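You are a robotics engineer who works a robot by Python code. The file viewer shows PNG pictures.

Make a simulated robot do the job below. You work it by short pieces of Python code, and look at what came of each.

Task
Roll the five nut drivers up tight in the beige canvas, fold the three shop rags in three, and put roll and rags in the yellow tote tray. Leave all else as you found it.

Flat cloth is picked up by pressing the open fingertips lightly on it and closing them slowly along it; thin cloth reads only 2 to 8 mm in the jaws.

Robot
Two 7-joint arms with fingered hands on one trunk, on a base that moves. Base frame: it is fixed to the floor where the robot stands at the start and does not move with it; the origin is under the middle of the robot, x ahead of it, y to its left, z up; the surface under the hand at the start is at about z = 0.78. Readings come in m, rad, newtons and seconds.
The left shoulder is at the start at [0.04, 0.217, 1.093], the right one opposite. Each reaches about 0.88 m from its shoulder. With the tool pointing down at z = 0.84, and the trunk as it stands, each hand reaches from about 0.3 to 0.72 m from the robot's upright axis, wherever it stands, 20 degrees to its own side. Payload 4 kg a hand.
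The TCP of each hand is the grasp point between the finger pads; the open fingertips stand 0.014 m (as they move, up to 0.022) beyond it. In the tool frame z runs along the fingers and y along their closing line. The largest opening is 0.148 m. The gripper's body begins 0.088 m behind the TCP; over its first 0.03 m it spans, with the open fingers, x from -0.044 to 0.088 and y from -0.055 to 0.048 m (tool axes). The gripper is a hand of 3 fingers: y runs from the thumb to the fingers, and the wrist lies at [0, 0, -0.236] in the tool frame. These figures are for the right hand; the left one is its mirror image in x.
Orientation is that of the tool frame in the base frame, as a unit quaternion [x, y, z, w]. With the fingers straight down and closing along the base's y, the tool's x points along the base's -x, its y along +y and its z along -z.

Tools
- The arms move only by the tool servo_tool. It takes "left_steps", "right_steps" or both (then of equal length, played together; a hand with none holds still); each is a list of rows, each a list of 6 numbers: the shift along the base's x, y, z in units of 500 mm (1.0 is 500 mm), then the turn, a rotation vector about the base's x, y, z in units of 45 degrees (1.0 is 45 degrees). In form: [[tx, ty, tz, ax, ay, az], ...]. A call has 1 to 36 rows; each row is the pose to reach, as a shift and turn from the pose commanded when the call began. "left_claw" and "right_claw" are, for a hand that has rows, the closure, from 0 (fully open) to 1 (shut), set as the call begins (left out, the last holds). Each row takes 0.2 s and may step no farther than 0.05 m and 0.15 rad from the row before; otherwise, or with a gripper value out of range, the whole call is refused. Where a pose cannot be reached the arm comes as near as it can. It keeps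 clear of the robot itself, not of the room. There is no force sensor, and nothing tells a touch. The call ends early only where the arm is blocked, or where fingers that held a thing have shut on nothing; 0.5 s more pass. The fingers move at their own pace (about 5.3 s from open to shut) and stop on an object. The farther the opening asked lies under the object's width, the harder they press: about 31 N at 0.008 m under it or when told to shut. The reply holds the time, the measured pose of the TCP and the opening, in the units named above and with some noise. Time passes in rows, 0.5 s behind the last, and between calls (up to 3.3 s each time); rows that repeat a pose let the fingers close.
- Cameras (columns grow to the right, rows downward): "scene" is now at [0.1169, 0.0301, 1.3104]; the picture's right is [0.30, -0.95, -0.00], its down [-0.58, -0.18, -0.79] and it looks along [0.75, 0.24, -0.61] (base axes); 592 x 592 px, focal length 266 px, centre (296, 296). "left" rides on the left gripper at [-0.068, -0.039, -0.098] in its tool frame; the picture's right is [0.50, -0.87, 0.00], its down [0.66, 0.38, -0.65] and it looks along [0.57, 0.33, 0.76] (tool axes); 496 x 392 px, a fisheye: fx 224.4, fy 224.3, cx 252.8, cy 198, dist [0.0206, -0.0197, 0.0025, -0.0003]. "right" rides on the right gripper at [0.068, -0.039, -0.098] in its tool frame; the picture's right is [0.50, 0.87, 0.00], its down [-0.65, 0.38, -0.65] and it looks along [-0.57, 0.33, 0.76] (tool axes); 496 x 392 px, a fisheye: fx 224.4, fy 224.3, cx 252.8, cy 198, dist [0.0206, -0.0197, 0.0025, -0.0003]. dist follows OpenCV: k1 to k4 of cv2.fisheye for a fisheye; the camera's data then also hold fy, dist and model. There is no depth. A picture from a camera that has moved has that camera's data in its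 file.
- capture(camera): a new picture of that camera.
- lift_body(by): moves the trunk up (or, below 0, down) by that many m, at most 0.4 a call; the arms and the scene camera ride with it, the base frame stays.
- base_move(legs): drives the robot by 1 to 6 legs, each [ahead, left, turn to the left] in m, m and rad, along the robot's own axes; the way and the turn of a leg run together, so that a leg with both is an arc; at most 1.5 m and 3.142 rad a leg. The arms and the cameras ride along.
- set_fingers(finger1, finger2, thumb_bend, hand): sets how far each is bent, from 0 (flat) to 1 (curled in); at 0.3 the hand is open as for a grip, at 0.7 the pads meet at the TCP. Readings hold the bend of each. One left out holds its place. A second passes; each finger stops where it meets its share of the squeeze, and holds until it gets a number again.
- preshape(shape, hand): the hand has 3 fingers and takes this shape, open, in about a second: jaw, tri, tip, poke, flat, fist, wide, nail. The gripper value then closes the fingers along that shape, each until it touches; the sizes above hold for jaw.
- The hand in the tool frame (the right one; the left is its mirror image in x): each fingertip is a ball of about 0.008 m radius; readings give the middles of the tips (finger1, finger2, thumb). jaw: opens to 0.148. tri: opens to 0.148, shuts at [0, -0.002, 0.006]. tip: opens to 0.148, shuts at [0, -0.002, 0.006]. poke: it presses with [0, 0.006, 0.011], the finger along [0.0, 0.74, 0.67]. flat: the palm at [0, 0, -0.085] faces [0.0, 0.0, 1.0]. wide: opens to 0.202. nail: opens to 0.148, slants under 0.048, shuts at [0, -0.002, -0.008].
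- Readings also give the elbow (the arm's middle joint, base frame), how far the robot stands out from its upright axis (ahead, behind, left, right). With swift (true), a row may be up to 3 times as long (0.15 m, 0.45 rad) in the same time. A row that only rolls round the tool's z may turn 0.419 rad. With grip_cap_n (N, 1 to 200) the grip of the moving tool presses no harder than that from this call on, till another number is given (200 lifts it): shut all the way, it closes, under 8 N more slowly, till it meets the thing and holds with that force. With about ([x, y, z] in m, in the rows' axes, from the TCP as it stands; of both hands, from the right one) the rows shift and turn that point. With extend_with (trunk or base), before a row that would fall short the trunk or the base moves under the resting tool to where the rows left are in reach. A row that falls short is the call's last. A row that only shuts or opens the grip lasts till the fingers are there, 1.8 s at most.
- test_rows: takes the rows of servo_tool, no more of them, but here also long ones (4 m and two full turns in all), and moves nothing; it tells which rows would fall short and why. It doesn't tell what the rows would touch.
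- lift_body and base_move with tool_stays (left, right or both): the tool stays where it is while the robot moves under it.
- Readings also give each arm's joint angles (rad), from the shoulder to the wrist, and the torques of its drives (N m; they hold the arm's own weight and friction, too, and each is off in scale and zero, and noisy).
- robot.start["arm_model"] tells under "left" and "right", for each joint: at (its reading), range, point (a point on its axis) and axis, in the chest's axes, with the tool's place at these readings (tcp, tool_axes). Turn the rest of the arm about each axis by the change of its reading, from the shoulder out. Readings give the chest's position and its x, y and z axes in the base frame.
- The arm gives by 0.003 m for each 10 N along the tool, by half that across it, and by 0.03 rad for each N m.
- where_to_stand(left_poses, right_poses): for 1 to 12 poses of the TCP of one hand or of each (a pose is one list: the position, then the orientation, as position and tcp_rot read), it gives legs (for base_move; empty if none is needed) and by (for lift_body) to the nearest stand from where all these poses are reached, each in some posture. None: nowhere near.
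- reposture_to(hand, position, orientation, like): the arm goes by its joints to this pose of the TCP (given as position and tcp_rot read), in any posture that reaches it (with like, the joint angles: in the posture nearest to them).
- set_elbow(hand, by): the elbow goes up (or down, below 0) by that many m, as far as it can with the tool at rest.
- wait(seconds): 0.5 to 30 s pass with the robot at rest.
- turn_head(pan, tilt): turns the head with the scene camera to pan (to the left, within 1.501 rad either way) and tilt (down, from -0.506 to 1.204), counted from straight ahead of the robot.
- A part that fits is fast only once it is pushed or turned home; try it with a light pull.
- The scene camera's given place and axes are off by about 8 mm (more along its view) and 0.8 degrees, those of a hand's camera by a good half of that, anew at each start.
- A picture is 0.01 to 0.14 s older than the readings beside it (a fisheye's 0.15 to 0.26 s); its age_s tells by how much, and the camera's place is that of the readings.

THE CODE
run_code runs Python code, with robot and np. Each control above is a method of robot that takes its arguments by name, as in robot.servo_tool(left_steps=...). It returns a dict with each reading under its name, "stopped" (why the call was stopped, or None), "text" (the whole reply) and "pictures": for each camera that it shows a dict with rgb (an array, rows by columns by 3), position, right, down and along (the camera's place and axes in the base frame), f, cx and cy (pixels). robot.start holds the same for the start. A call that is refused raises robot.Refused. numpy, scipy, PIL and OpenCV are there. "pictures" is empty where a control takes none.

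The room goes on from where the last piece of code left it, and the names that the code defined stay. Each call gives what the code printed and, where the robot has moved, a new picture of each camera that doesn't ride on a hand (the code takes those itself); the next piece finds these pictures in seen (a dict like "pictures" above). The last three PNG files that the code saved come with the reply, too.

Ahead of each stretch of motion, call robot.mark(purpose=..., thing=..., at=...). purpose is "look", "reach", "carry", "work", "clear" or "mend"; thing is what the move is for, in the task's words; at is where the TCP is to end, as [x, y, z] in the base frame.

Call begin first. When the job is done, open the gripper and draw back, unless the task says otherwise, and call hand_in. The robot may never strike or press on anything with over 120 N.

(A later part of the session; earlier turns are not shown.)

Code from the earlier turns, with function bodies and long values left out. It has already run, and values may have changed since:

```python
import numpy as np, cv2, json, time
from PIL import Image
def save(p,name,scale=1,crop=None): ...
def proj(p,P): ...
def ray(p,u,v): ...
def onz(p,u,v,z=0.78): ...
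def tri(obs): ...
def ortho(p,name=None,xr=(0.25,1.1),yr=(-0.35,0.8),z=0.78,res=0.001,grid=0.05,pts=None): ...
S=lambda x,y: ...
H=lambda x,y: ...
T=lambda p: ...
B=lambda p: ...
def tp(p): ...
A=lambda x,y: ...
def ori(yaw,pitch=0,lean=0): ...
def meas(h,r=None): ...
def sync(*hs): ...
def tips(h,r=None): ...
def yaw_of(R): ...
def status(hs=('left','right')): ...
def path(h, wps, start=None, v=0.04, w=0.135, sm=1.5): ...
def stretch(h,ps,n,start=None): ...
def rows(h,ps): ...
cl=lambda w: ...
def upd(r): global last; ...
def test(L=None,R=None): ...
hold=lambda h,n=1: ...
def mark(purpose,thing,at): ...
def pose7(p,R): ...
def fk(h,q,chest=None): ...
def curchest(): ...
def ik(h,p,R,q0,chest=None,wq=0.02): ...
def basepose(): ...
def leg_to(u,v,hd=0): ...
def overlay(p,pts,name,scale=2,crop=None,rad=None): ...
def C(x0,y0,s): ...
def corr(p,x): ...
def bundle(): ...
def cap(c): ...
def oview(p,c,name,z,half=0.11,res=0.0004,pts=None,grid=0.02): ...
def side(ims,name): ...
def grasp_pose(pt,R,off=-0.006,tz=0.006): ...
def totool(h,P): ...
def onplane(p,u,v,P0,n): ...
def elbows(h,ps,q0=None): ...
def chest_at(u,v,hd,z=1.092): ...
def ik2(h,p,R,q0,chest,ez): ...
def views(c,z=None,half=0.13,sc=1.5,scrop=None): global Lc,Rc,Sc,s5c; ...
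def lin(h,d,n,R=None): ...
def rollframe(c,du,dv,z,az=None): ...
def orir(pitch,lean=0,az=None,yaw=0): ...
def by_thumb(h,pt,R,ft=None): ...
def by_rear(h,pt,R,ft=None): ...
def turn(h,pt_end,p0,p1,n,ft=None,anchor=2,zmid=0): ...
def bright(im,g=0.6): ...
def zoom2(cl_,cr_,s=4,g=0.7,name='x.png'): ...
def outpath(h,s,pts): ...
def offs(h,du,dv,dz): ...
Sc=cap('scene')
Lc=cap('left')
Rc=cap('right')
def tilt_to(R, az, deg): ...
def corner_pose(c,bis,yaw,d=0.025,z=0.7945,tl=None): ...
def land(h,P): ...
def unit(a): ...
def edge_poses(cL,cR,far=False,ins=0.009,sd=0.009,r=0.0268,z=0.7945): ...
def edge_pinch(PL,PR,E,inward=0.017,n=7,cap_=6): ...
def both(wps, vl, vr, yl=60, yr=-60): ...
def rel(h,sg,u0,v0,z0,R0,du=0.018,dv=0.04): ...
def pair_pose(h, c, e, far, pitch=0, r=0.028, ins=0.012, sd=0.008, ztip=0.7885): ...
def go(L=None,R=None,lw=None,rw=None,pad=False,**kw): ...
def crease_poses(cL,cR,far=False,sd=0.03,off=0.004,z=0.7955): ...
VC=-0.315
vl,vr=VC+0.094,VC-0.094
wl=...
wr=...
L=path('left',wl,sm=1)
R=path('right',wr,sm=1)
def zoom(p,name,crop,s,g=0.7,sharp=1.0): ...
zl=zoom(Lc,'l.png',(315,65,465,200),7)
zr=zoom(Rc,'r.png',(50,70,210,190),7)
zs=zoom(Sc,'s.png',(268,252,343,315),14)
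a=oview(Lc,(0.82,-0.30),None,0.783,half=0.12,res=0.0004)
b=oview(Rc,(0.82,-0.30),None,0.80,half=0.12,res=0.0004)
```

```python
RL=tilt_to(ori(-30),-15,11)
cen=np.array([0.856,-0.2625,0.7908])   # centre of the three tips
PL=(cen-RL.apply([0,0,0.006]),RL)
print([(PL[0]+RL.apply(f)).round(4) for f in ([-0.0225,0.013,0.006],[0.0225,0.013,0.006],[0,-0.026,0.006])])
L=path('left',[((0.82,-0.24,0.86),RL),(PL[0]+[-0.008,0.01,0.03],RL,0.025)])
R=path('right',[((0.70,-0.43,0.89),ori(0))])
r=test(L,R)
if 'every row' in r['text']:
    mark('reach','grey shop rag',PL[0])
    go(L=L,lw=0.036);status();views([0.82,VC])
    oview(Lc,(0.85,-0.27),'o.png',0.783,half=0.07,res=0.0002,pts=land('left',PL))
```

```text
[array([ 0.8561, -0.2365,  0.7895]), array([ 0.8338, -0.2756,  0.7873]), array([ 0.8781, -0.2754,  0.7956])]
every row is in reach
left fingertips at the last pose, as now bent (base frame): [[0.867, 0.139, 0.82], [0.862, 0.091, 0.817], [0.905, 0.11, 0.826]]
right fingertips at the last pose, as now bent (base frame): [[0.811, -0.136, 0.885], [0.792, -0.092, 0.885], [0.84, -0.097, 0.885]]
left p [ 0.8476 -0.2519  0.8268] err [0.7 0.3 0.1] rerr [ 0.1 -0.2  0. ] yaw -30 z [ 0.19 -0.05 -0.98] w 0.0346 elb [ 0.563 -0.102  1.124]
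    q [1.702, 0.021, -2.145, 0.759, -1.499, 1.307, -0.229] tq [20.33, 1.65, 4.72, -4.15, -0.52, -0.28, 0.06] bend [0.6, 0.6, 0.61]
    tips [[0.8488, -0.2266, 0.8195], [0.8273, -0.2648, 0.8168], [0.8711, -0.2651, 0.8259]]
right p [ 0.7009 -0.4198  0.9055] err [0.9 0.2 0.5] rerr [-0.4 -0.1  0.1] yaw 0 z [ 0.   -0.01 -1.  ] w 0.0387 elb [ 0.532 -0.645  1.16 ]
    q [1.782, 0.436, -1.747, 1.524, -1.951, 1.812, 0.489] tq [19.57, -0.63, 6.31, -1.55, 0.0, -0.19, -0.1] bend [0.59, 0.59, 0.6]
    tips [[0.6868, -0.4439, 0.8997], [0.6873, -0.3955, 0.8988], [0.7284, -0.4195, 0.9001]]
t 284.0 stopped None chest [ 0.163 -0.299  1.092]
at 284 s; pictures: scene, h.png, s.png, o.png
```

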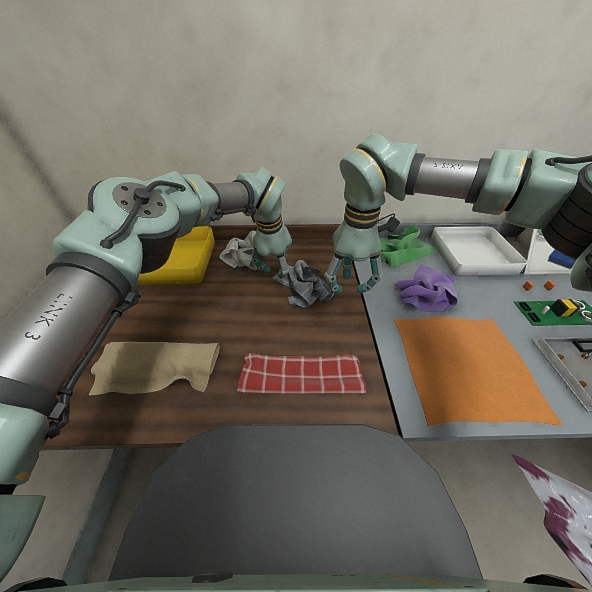

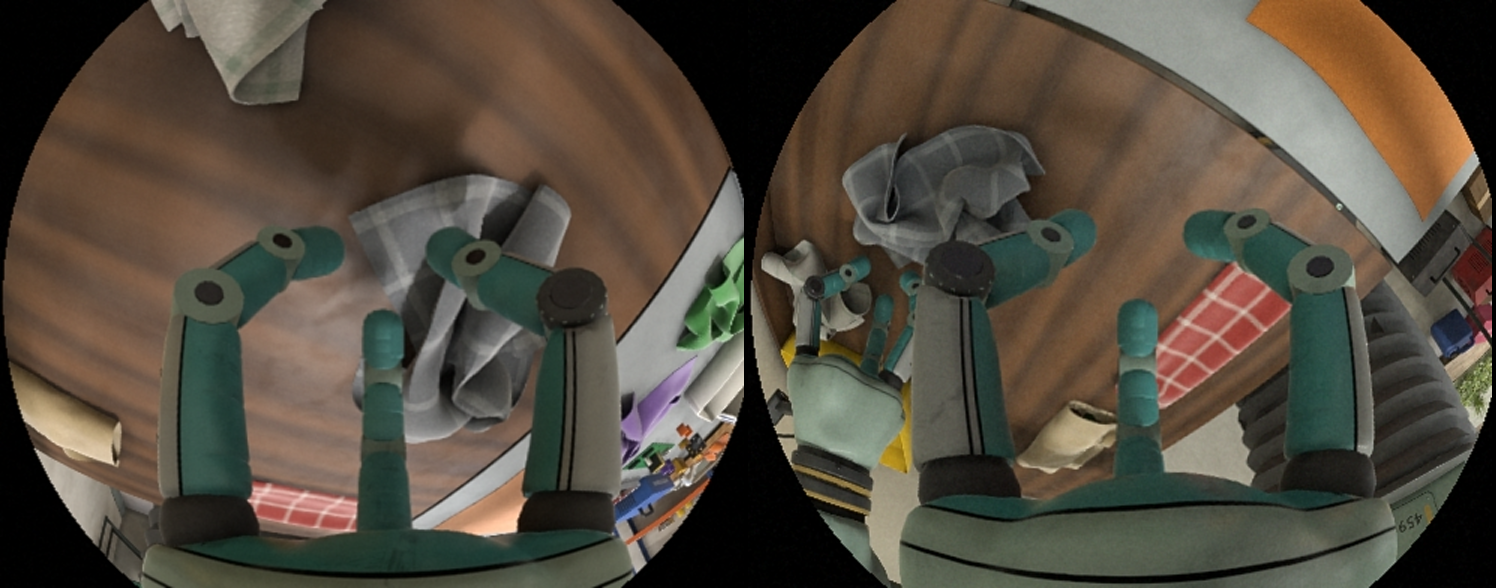

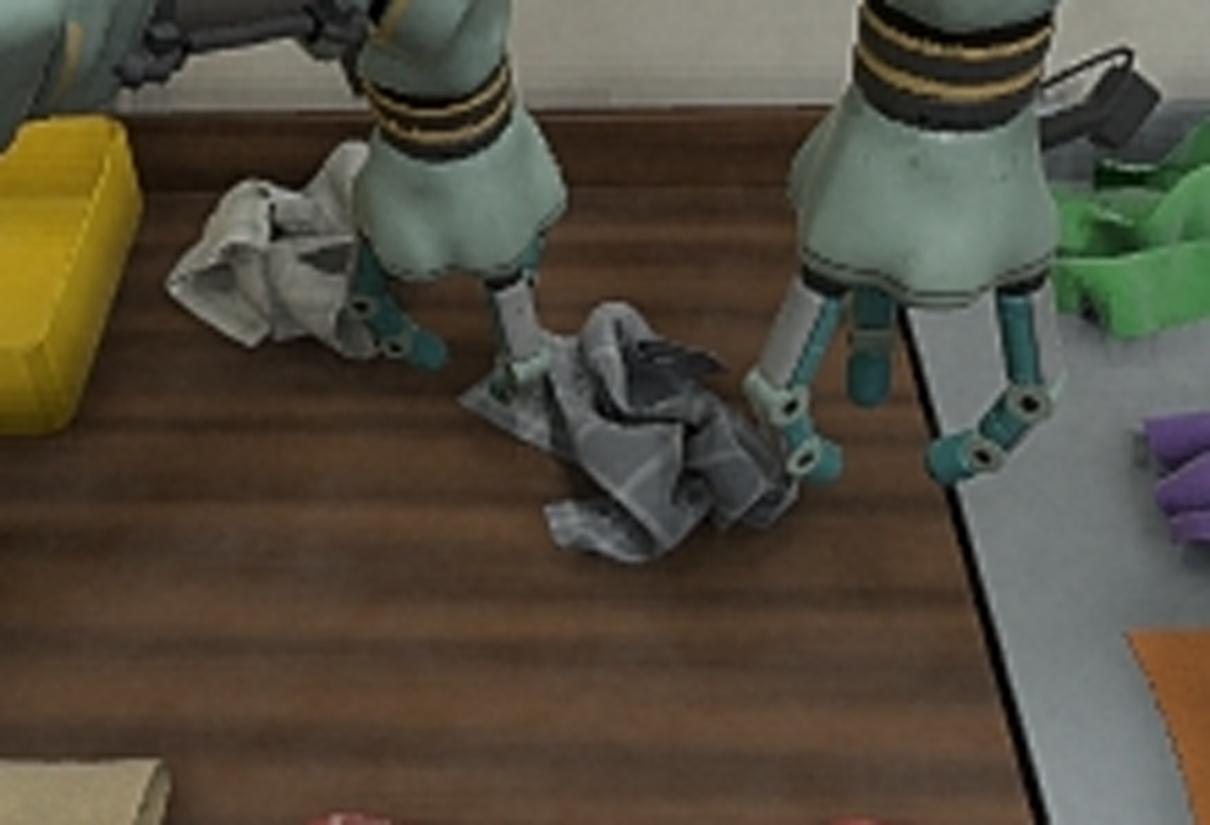

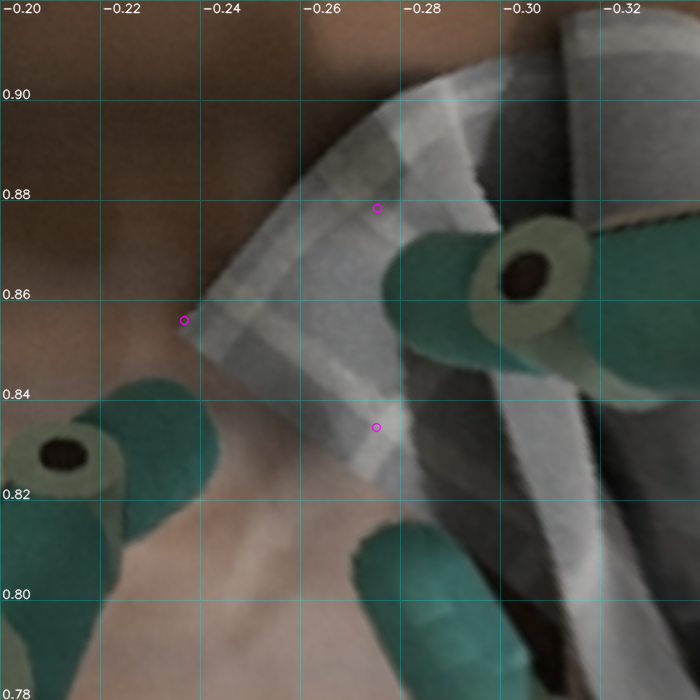

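```python
RL=tilt_to(ori(-30),-30,10)
cen=np.array([0.8555,-0.2645,0.7893]);PL=(cen-RL.apply([0,0,0.006]),RL)
L=path('left',[(PL[0]+[-0.006,0.009,0.008],RL,0.015),(PL[0],RL,0.008)],sm=1)
r=test(L=L)
go(L=L);status(['left'])
go(L=hold('left'),lw=0,grip_cap_n=6);status(['left'])
mark('work','grey shop rag',[0.76,-0.14,0.86])
go(L=path('left',[(PL[0]+[0,0,0.006],None,0.005),(PL[0]+[-0.012,0.02,0.035],None,0.018)]))
status(['left']);views([0.82,VC])
```

```text
every row is in reach
left fingertips at the last pose, as now bent (base frame): [[0.879, 0.129, 0.787], [0.874, 0.085, 0.787], [0.915, 0.103, 0.794]]
left p [ 0.856  -0.2636  0.7973] err [1.4 0.4 2.1] rerr [ 0.3 -0.1  0. ] yaw -30 z [ 0.15 -0.08 -0.98] w 0.0347 elb [ 0.56  -0.14   1.081]
    q [1.581, -0.082, -2.121, 0.456, -1.454, 1.382, -0.436] tq [17.05, -0.39, 3.08, -4.35, -0.4, -0.09, -0.1] bend [0.6, 0.61, 0.61]
    tips [[0.857, -0.2385, 0.7891], [0.8355, -0.276, 0.7881], [0.8794, -0.277, 0.796]]
t 285.4 stopped None chest [ 0.163 -0.299  1.092]
left p [ 0.8562 -0.2634  0.7979] err [1.6 0.6 2.7] rerr [ 0.3 -0.1  0. ] yaw -30 z [ 0.15 -0.08 -0.98] w 0.0 elb [ 0.56  -0.14   1.081]
    q [1.581, -0.082, -2.121, 0.454, -1.454, 1.382, -0.436] tq [16.49, 1.01, 2.68, -3.22, -0.38, -0.18, 0.0] bend [0.69, 0.69, 0.7]
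    tips [[0.8576, -0.2557, 0.7893], [0.851, -0.2693, 0.7892], [0.8606, -0.2656, 0.7917]]
t 287.5 stopped None chest [ 0.162 -0.299  1.092]
left p [ 0.8428 -0.2435  0.8308] err [0.2 0.4 0.6] rerr [ 0.3 -0.1  0. ] yaw -30 z [ 0.15 -0.08 -0.98] w 0.0 elb [ 0.563 -0.089  1.126]
    q [1.703, 0.058, -2.119, 0.771, -1.477, 1.332, -0.276] tq [19.3, 1.42, 4.8, -4.31, -0.47, -0.21, -0.06] bend [0.68, 0.68, 0.7]
    tips [[0.8438, -0.2345, 0.8219], [0.8365, -0.2491, 0.822], [0.8472, -0.2462, 0.8231]]
t 289.0 stopped None chest [ 0.163 -0.299  1.092]
at 289 s; pictures: scene, h.png, s.png
```

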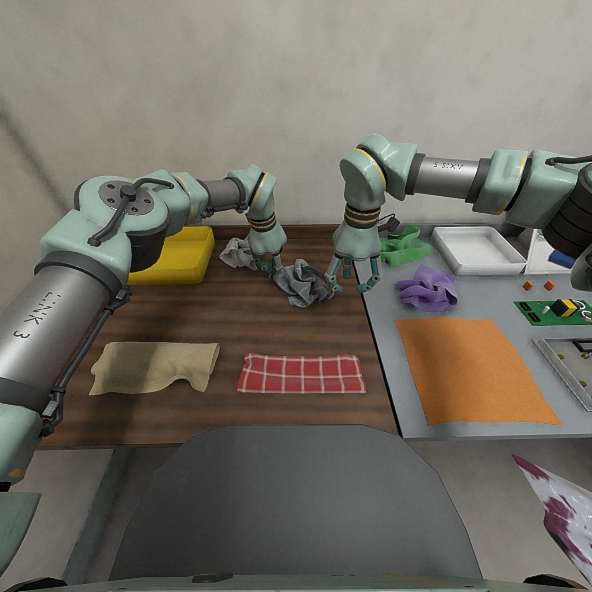

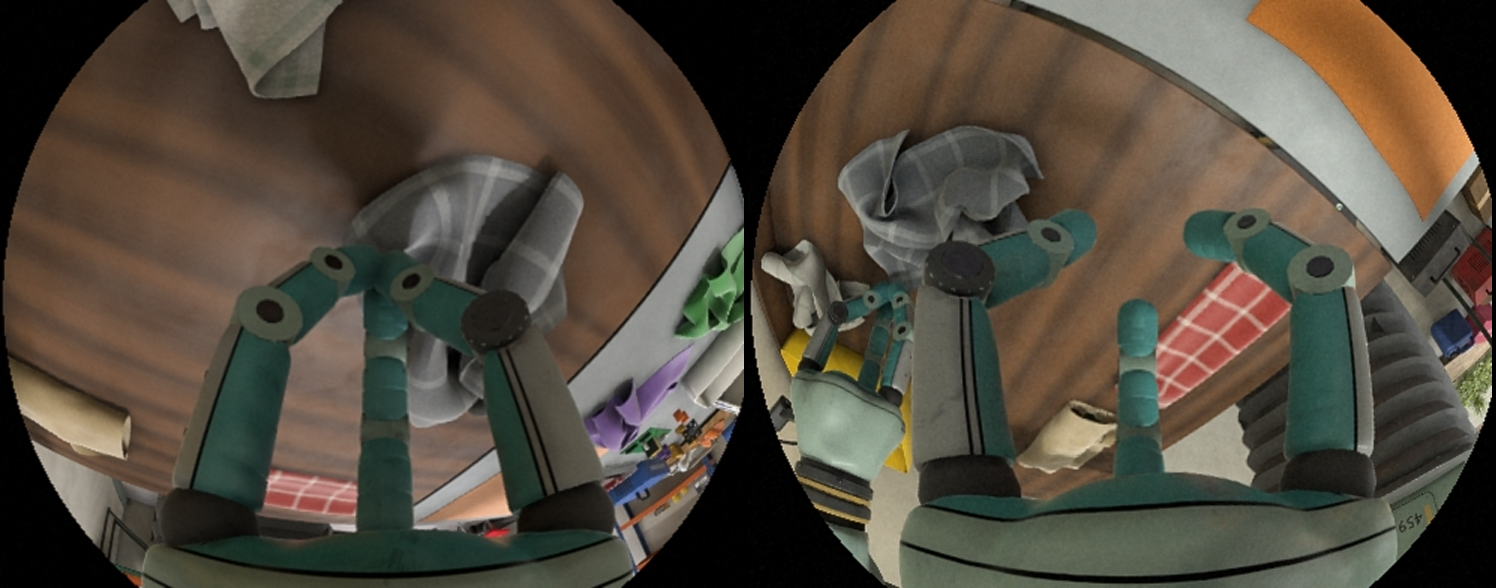

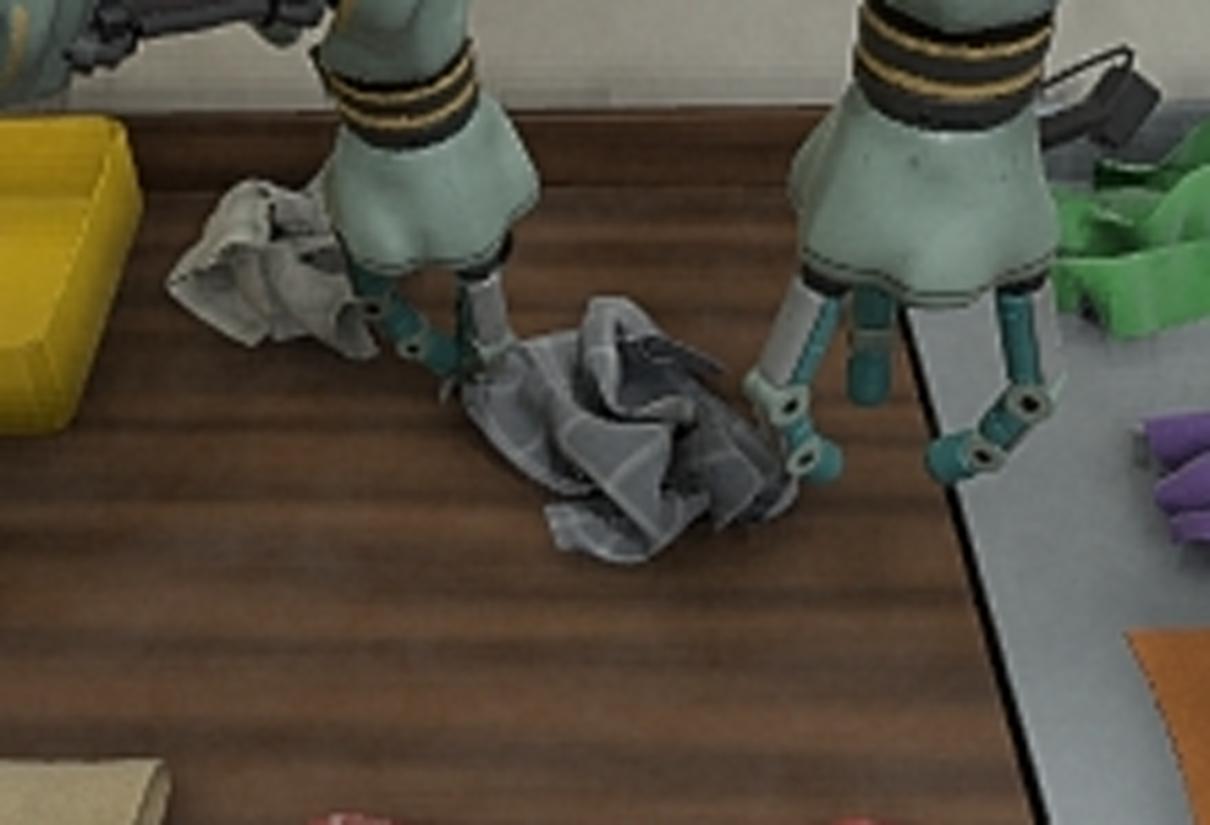

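```python
L=path('left',[((0.80,-0.125,0.90),ori(0,4),0.03)])
r=test(L=L)
if 'every row' in r['text']:
    go(L=L);status(['left']);views([0.80,-0.27])
    zl=zoom(Lc,'l.png',(200,120,440,330),4.5);zr=zoom(Rc,'r.png',(50,70,250,250),5.5);zs=zoom(Sc,'s.png',(228,240,338,320),10)
```

```text
every row is in reach
left fingertips at the last pose, as now bent (base frame): [[0.775, 0.216, 0.892], [0.782, 0.202, 0.892], [0.785, 0.212, 0.893]]
left p [ 0.8002 -0.1241  0.9004] err [0.2 0.9 0.4] rerr [ 0.2 -0.1 -0.3] yaw -0 z [ 0.07  0.   -1.  ] w 0.0 elb [0.538 0.007 1.198]
    q [1.923, 0.318, -2.204, 1.094, -1.492, 1.47, 0.182] tq [18.63, 0.93, 5.65, -4.82, -0.45, 0.0, -0.07] bend [0.68, 0.68, 0.7]
    tips [[0.7957, -0.1158, 0.8919], [0.7966, -0.1321, 0.8919], [0.8045, -0.1243, 0.8922]]
t 290.9 stopped None chest [ 0.163 -0.299  1.092]
at 291 s; pictures: scene, l.png, r.png, s.png
```

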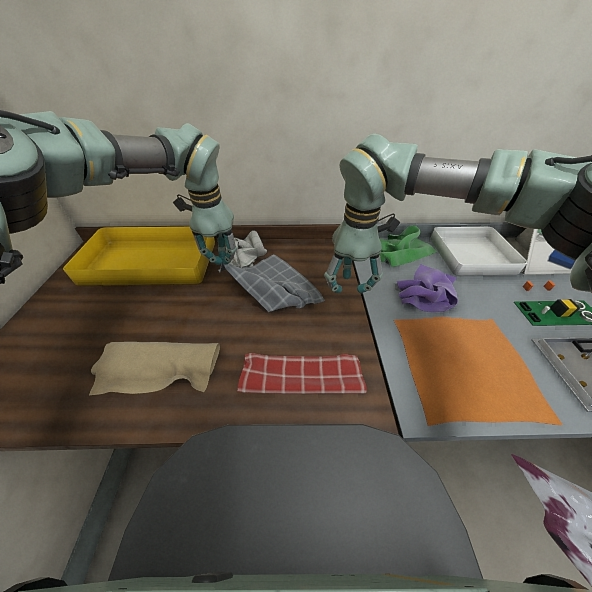

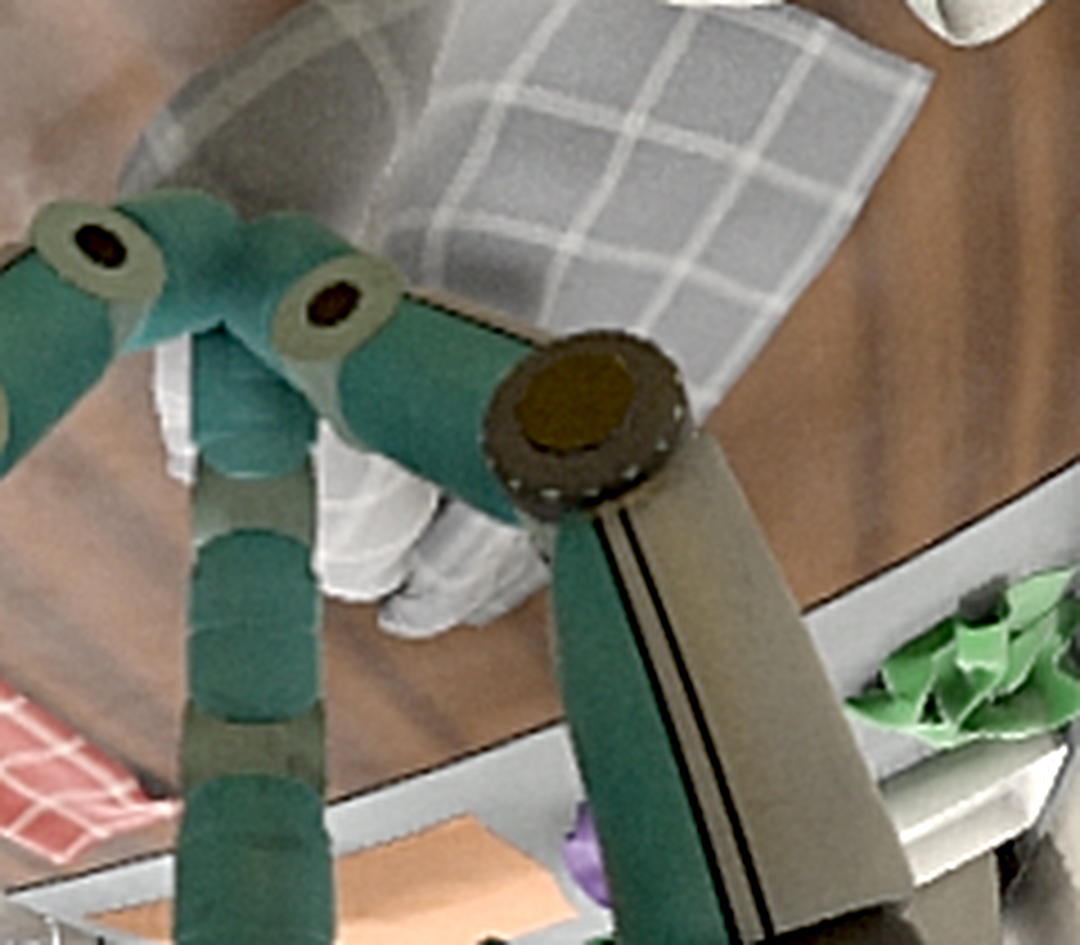

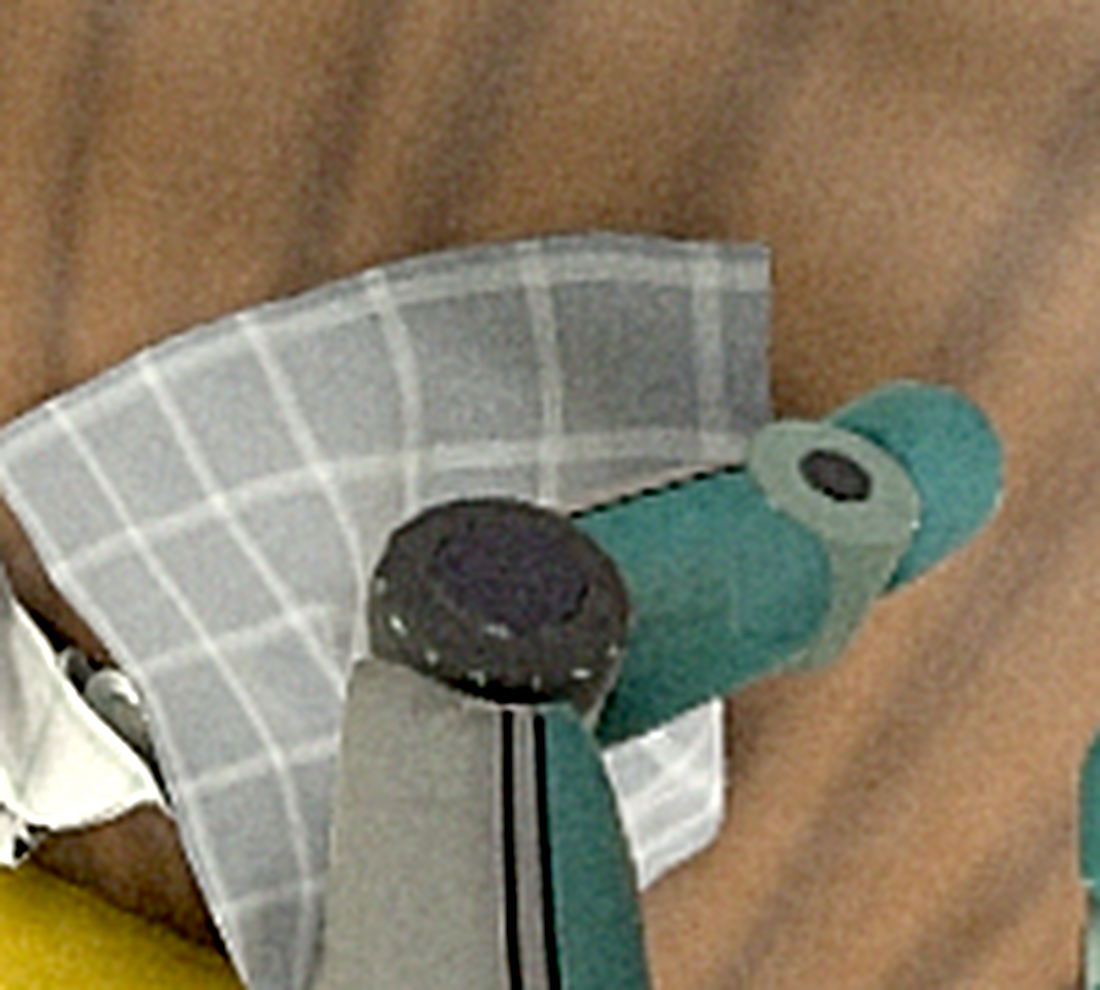

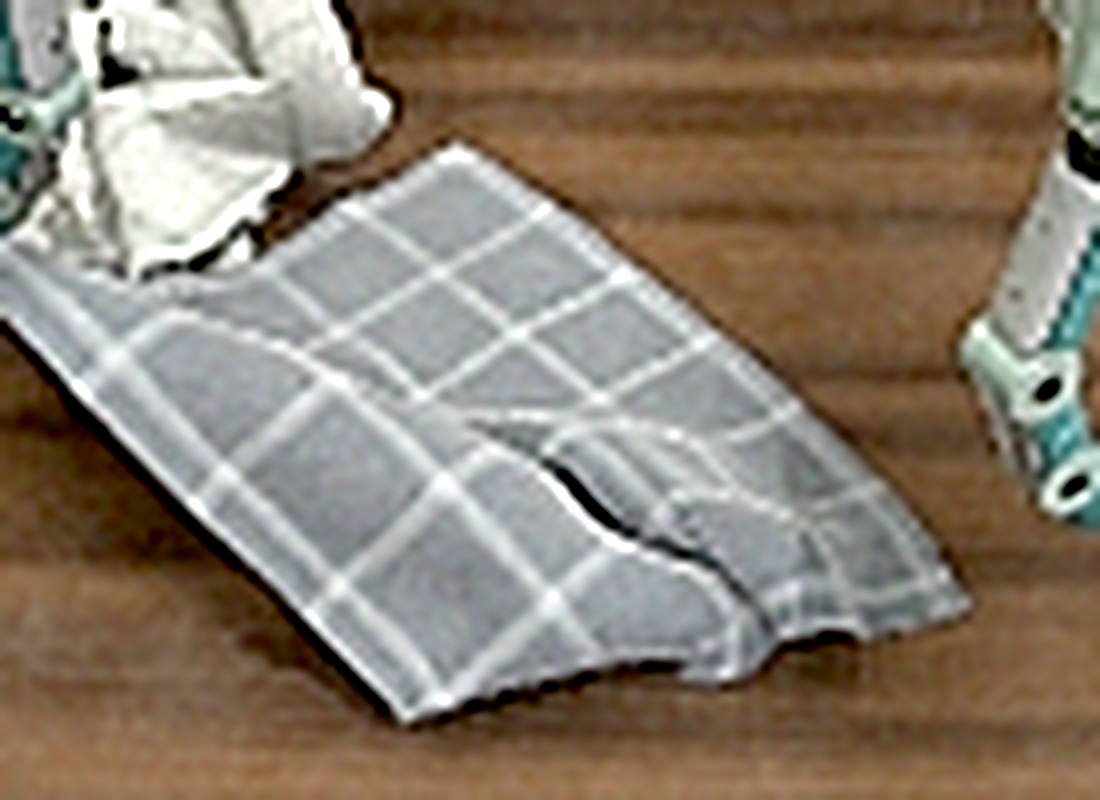

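```python
P=[onz(Sc,*zs(*p),0.783) for p in [(455,160),(545,210),(625,275),(705,345),(795,410),(880,490),(935,575)]]
print(np.round(P,3),[round(np.linalg.norm(a-b),4) for a,b in zip(P,P[1:])])
print('G3',onz(Sc,*zs(455,140),0.783),'G4',onz(Sc,*zs(972,603),0.783))
c2=tri([(Sc,*zs(403,724)),(Rc,*zr(722,825))]);print('near',c2)
print([onz(Sc,*zs(403,724),z) for z in(0.783,0.79,0.8)])
ortho(Sc,'o.png',(0.66,0.98),(-0.44,-0.08),0.785,0.0004,0.02)
save(Lc,'l.png',2);
zr=zoom(Rc,'r.png',(120,150,230,260),9,sharp=0.5)
```

```text
[[ 0.956 -0.233  0.783]
 [ 0.93  -0.263  0.783]
 [ 0.899 -0.288  0.783]
 [ 0.866 -0.311  0.783]
 [ 0.838 -0.337  0.783]
 [ 0.805 -0.359  0.783]
 [ 0.772 -0.372  0.783]] [np.float64(0.0389), np.float64(0.0404), np.float64(0.0401), np.float64(0.0381), np.float64(0.0399), np.float64(0.0353)]
G3 [ 0.9666 -0.2328  0.783 ] G4 [ 0.7612 -0.3806  0.783 ]
near (array([ 0.7177, -0.2312,  0.7893]), [array([-0.6, -0.8]), array([ 1.4, -0.9])])
[array([ 0.7203, -0.232 ,  0.783 ]), array([ 0.7143, -0.2329,  0.79  ]), array([ 0.7056, -0.2342,  0.8   ])]
at 291 s; pictures: o.png, l.png, r.png
```

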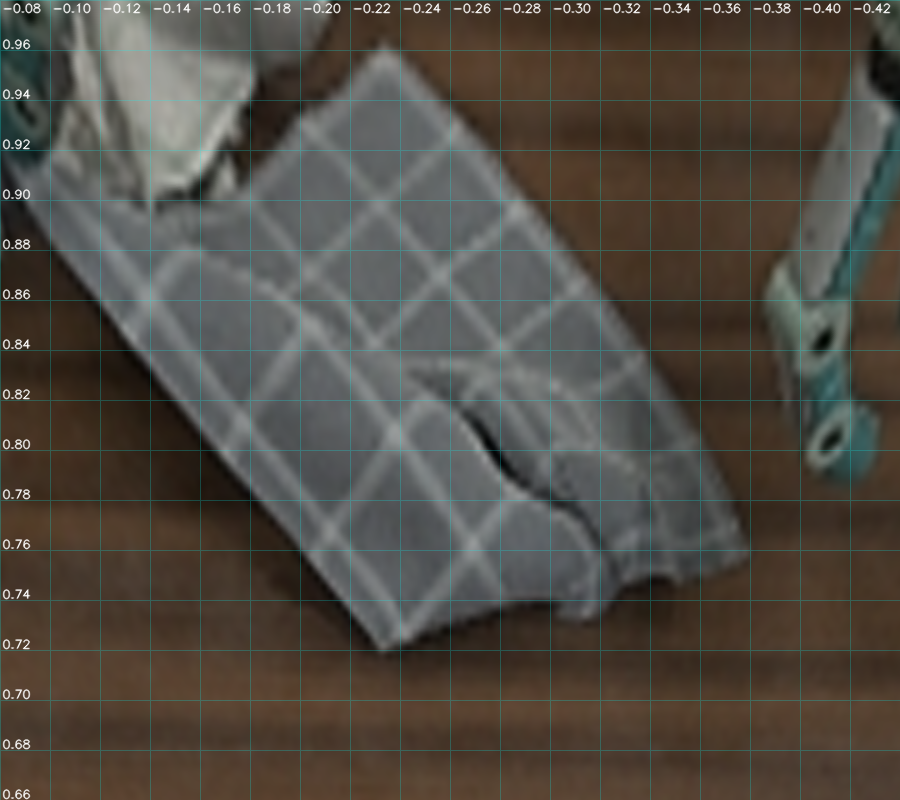

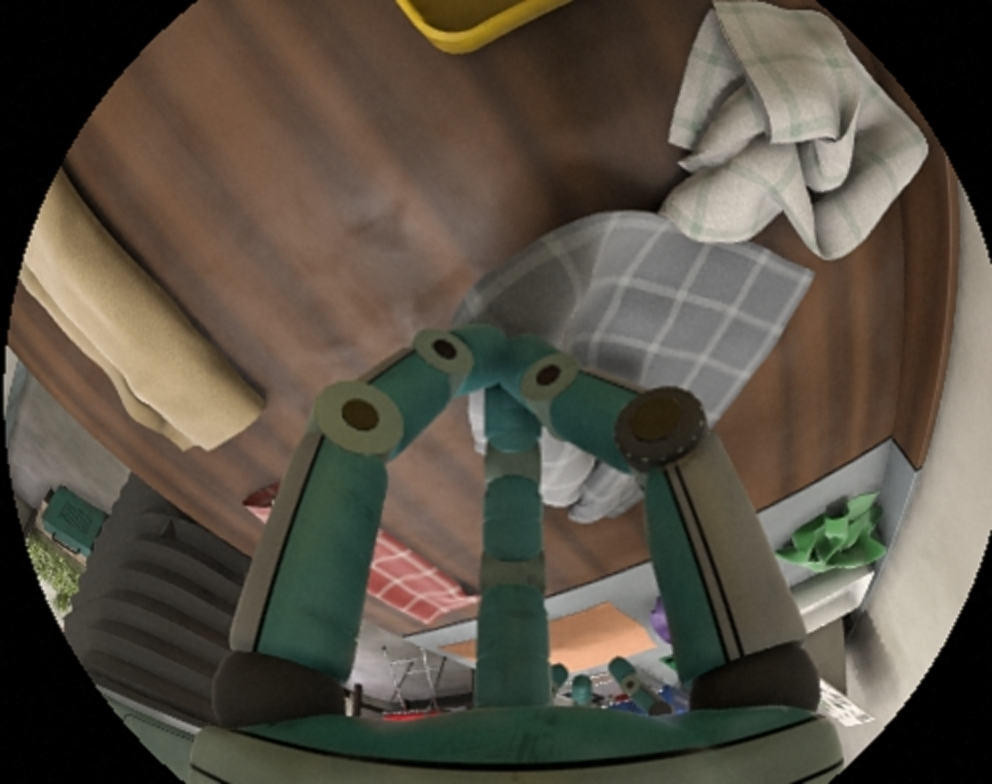

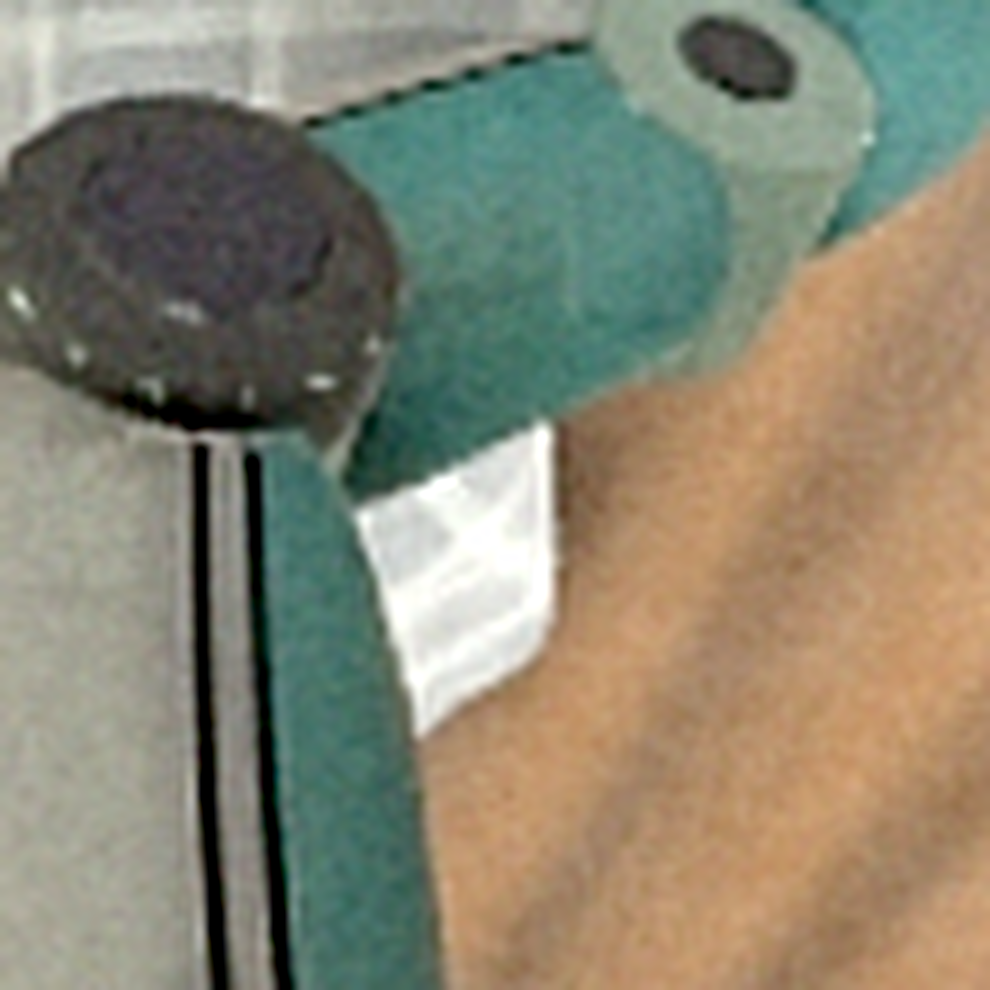

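```python
L=path('left',[((0.775,-0.16,0.975),ori(5,2),0.03),((0.745,-0.215,1.03),ori(10,0),0.03)])
r=test(L=L)
if 'every row' in r['text']:
    mark('work','grey shop rag',[0.745,-0.215,1.03])
    go(L=L);status(['left']);views([0.78,-0.27],z=0.88)
```

```text
every row is in reach
left fingertips at the last pose, as now bent (base frame): [[0.76, 0.11, 1.022], [0.769, 0.097, 1.022], [0.771, 0.107, 1.023]]
left p [ 0.7449 -0.2145  1.0305] err [-0.1  0.5  0.5] rerr [ 0.2 -0.1 -0.1] yaw 10 z [ 0.  0. -1.] w 0.0 elb [ 0.512 -0.051  1.28 ]
    q [2.155, 0.157, -2.185, 1.087, -1.377, 1.758, 0.337] tq [17.51, 1.21, 4.82, -5.16, -0.38, 0.1, -0.08] bend [0.68, 0.68, 0.7]
    tips [[0.7393, -0.2071, 1.0224], [0.7421, -0.223, 1.0223], [0.7486, -0.214, 1.022]]
t 295.1 stopped None chest [ 0.163 -0.299  1.093]
at 295 s; pictures: scene, h.png, s.png
```

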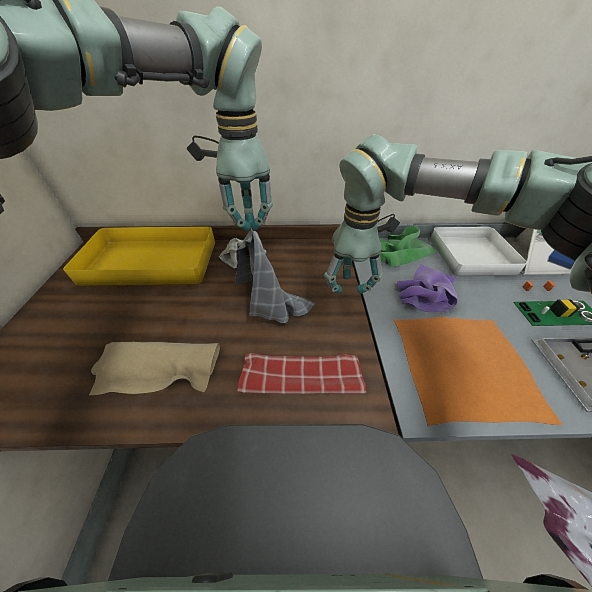

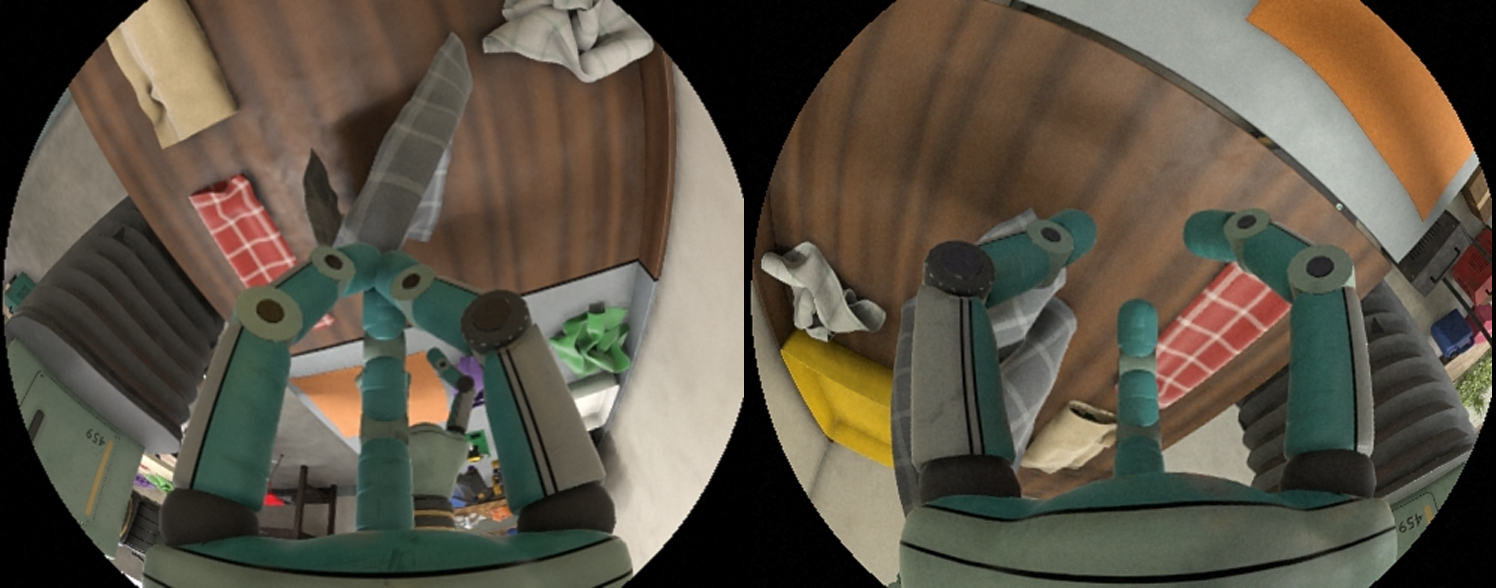

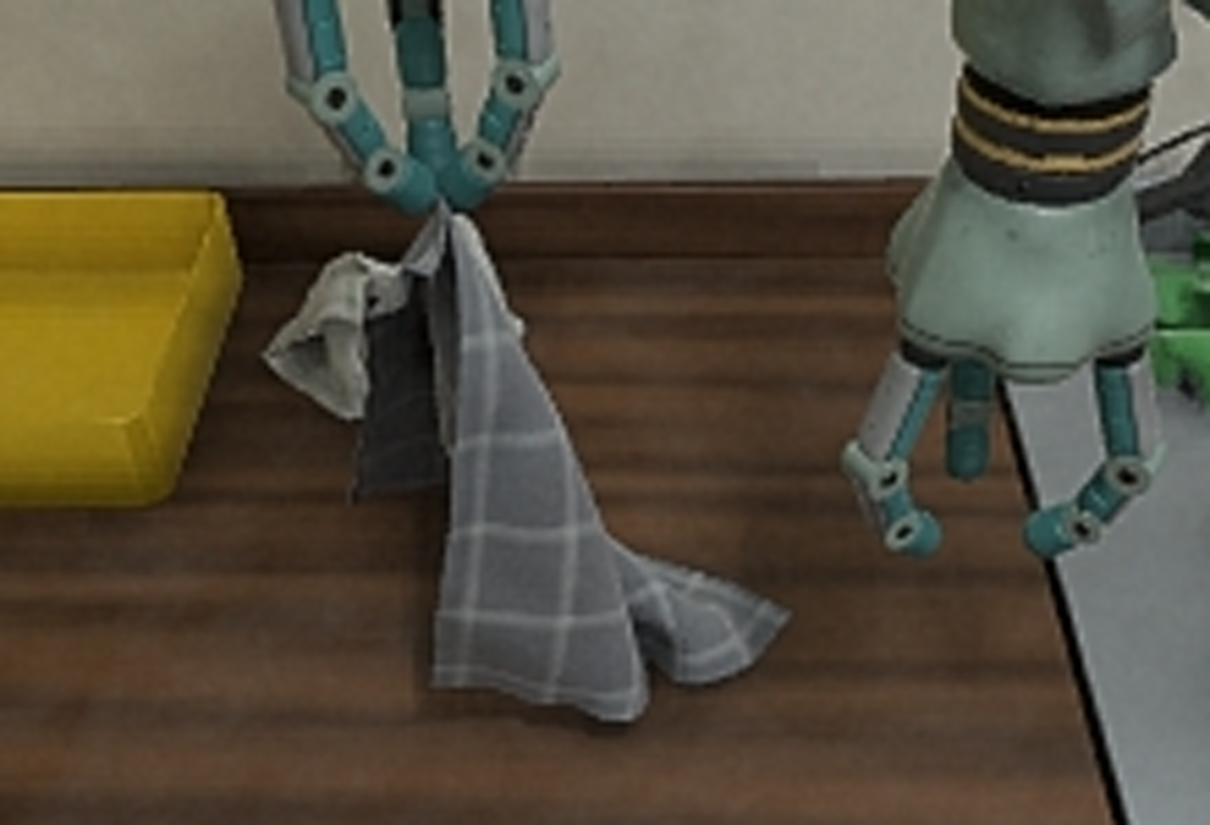

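```python
print('G2',tri([(Sc,*s5c(432,686)),(Lc,312/1.5,148/1.5)]))
print('G3',tri([(Sc,*s5c(352,500)),(Lc,452/1.5,32/1.5)]))
print('pleat',tri([(Sc,*s5c(635,718)),(Rc,(1072-752)/1.5,315/1.5)]))
print('G4',onz(Sc,*s5c(793,613),0.783))
WL=(Lc,Rc,Sc)
```

```text
G2 (array([ 0.6793, -0.1952,  0.8168]), [array([ 0.8, -0.3]), array([-0.9, -0.9])])
G3 (array([ 0.8403, -0.1321,  0.7773]), [array([ 1.3, -0.4]), array([-1.7, -2.1])])
pleat (array([ 0.6838, -0.2772,  0.7912]), [array([-0.9, -1. ]), array([ 2. , -1.3])])
G4 [ 0.7505 -0.3537  0.783 ]
at 295 s; pictures: none, as the robot has not moved
```

```python
L=path('left',[((0.757,-0.197,0.995),ori(0,0),0.028),((0.785,-0.155,0.925),ori(-25,2),0.028),((0.805,-0.12,0.875),ori(-45,4),0.028)])
R=path('right',[((0.69,-0.32,0.88),ori(-75))])
r=test(L,R)
if 'every row' in r['text']:
    mark('reach','grey shop rag',[0.70,-0.215,0.795])
    go(L,R,rw=0.04);status();views([0.74,-0.22])
    oview(Sc,(0.74,-0.23),'o.png',0.783,half=0.14,res=0.0004)
```

```text
every row is in reach
left fingertips at the last pose, as now bent (base frame): [[0.784, 0.226, 0.867], [0.779, 0.211, 0.867], [0.788, 0.216, 0.868]]
right fingertips at the last pose, as now bent (base frame): [[0.733, -0.016, 0.875], [0.77, 0.014, 0.875], [0.778, -0.034, 0.875]]
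left p [ 0.8052 -0.1197  0.8755] err [0.2 0.3 0.5] rerr [-0.2 -0.1 -0. ] yaw -45 z [ 0.07 -0.   -1.  ] w 0.0 elb [0.542 0.009 1.18 ]
    q [1.868, 0.325, -2.187, 1.072, -1.513, 1.438, -0.595] tq [17.9, -0.2, 5.5, -4.39, -0.35, 0.02, -0.09] bend [0.68, 0.68, 0.7]
    tips [[0.807, -0.1117, 0.8675], [0.7972, -0.1224, 0.8667], [0.8083, -0.1225, 0.8672]]
right p [ 0.6903 -0.3184  0.8801] err [0.3 1.6 0.1] rerr [0.1 0.3 0.3] yaw -75 z [-0.01  0.   -1.  ] w 0.0387 elb [ 0.558 -0.568  1.117]
    q [1.639, 0.22, -1.593, 1.429, -2.119, 1.909, 1.892] tq [19.8, 0.75, 6.4, -0.52, 0.07, -0.16, -0.03] bend [0.59, 0.59, 0.6]
    tips [[0.6633, -0.311, 0.8744], [0.7101, -0.2988, 0.8735], [0.6978, -0.3448, 0.8746]]
t 301.4 stopped None chest [ 0.163 -0.298  1.093]
at 301 s; pictures: scene, h.png, s.png, o.png
```

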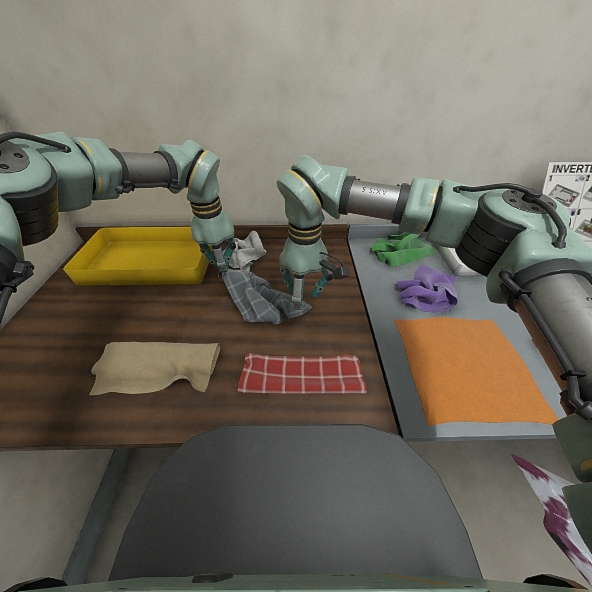

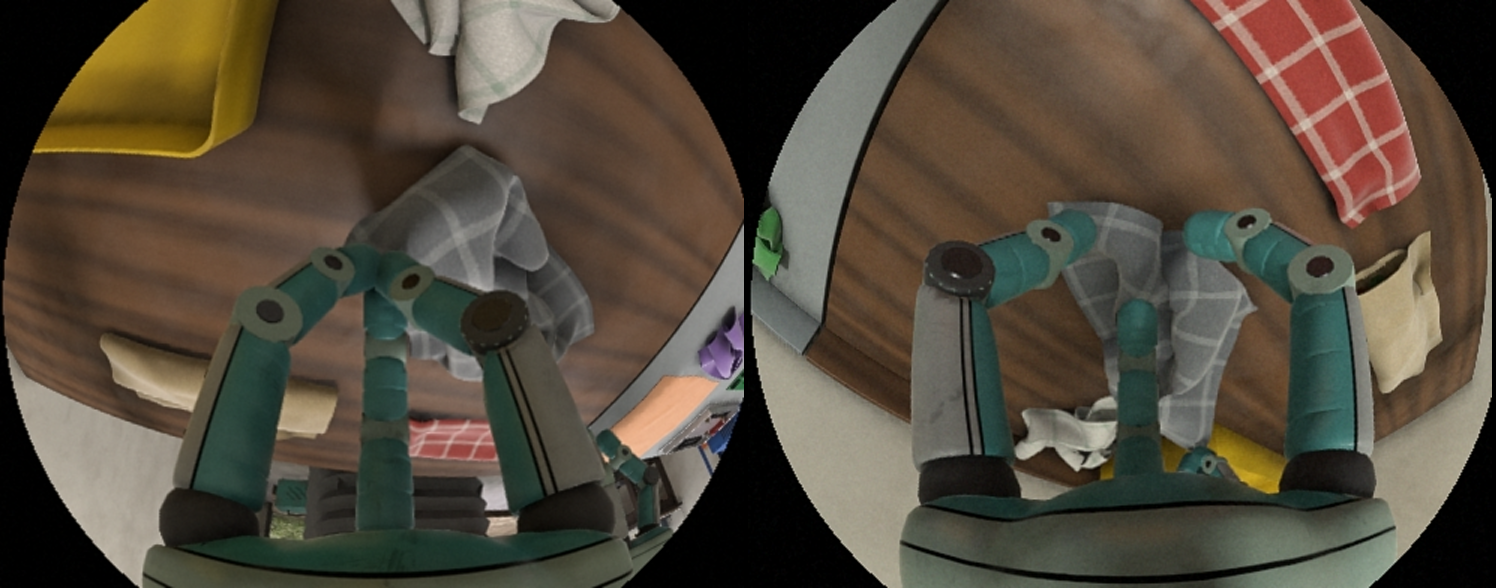

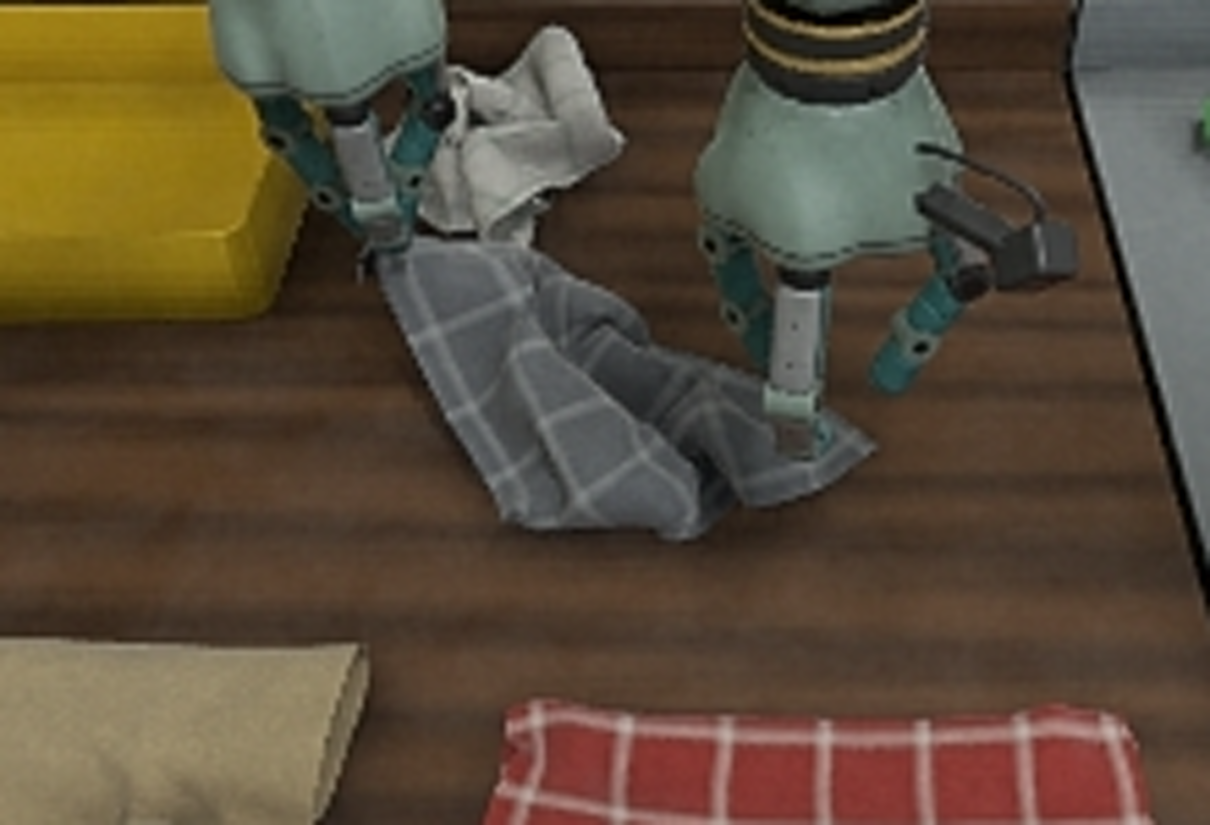

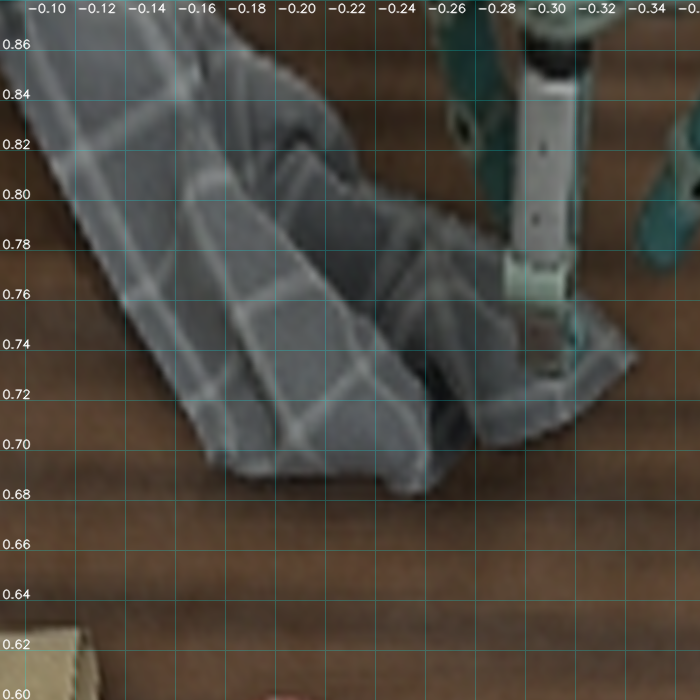

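```python
zr=zoom(Rc,'r.png',(240,135,350,310),6,sharp=0.5);zs=zoom(Sc,'s.png',(215,255,315,335),11,sharp=0.5)
print(tri([(Sc,*s5c(503,518)),(Rc,(1257-752)/1.5,307/1.5)]))
```

```text
(array([ 0.6917, -0.1751,  0.7886]), [array([-0.1, -0.1]), array([ 0. , -0.3])])
at 301 s; pictures: r.png, s.png
```

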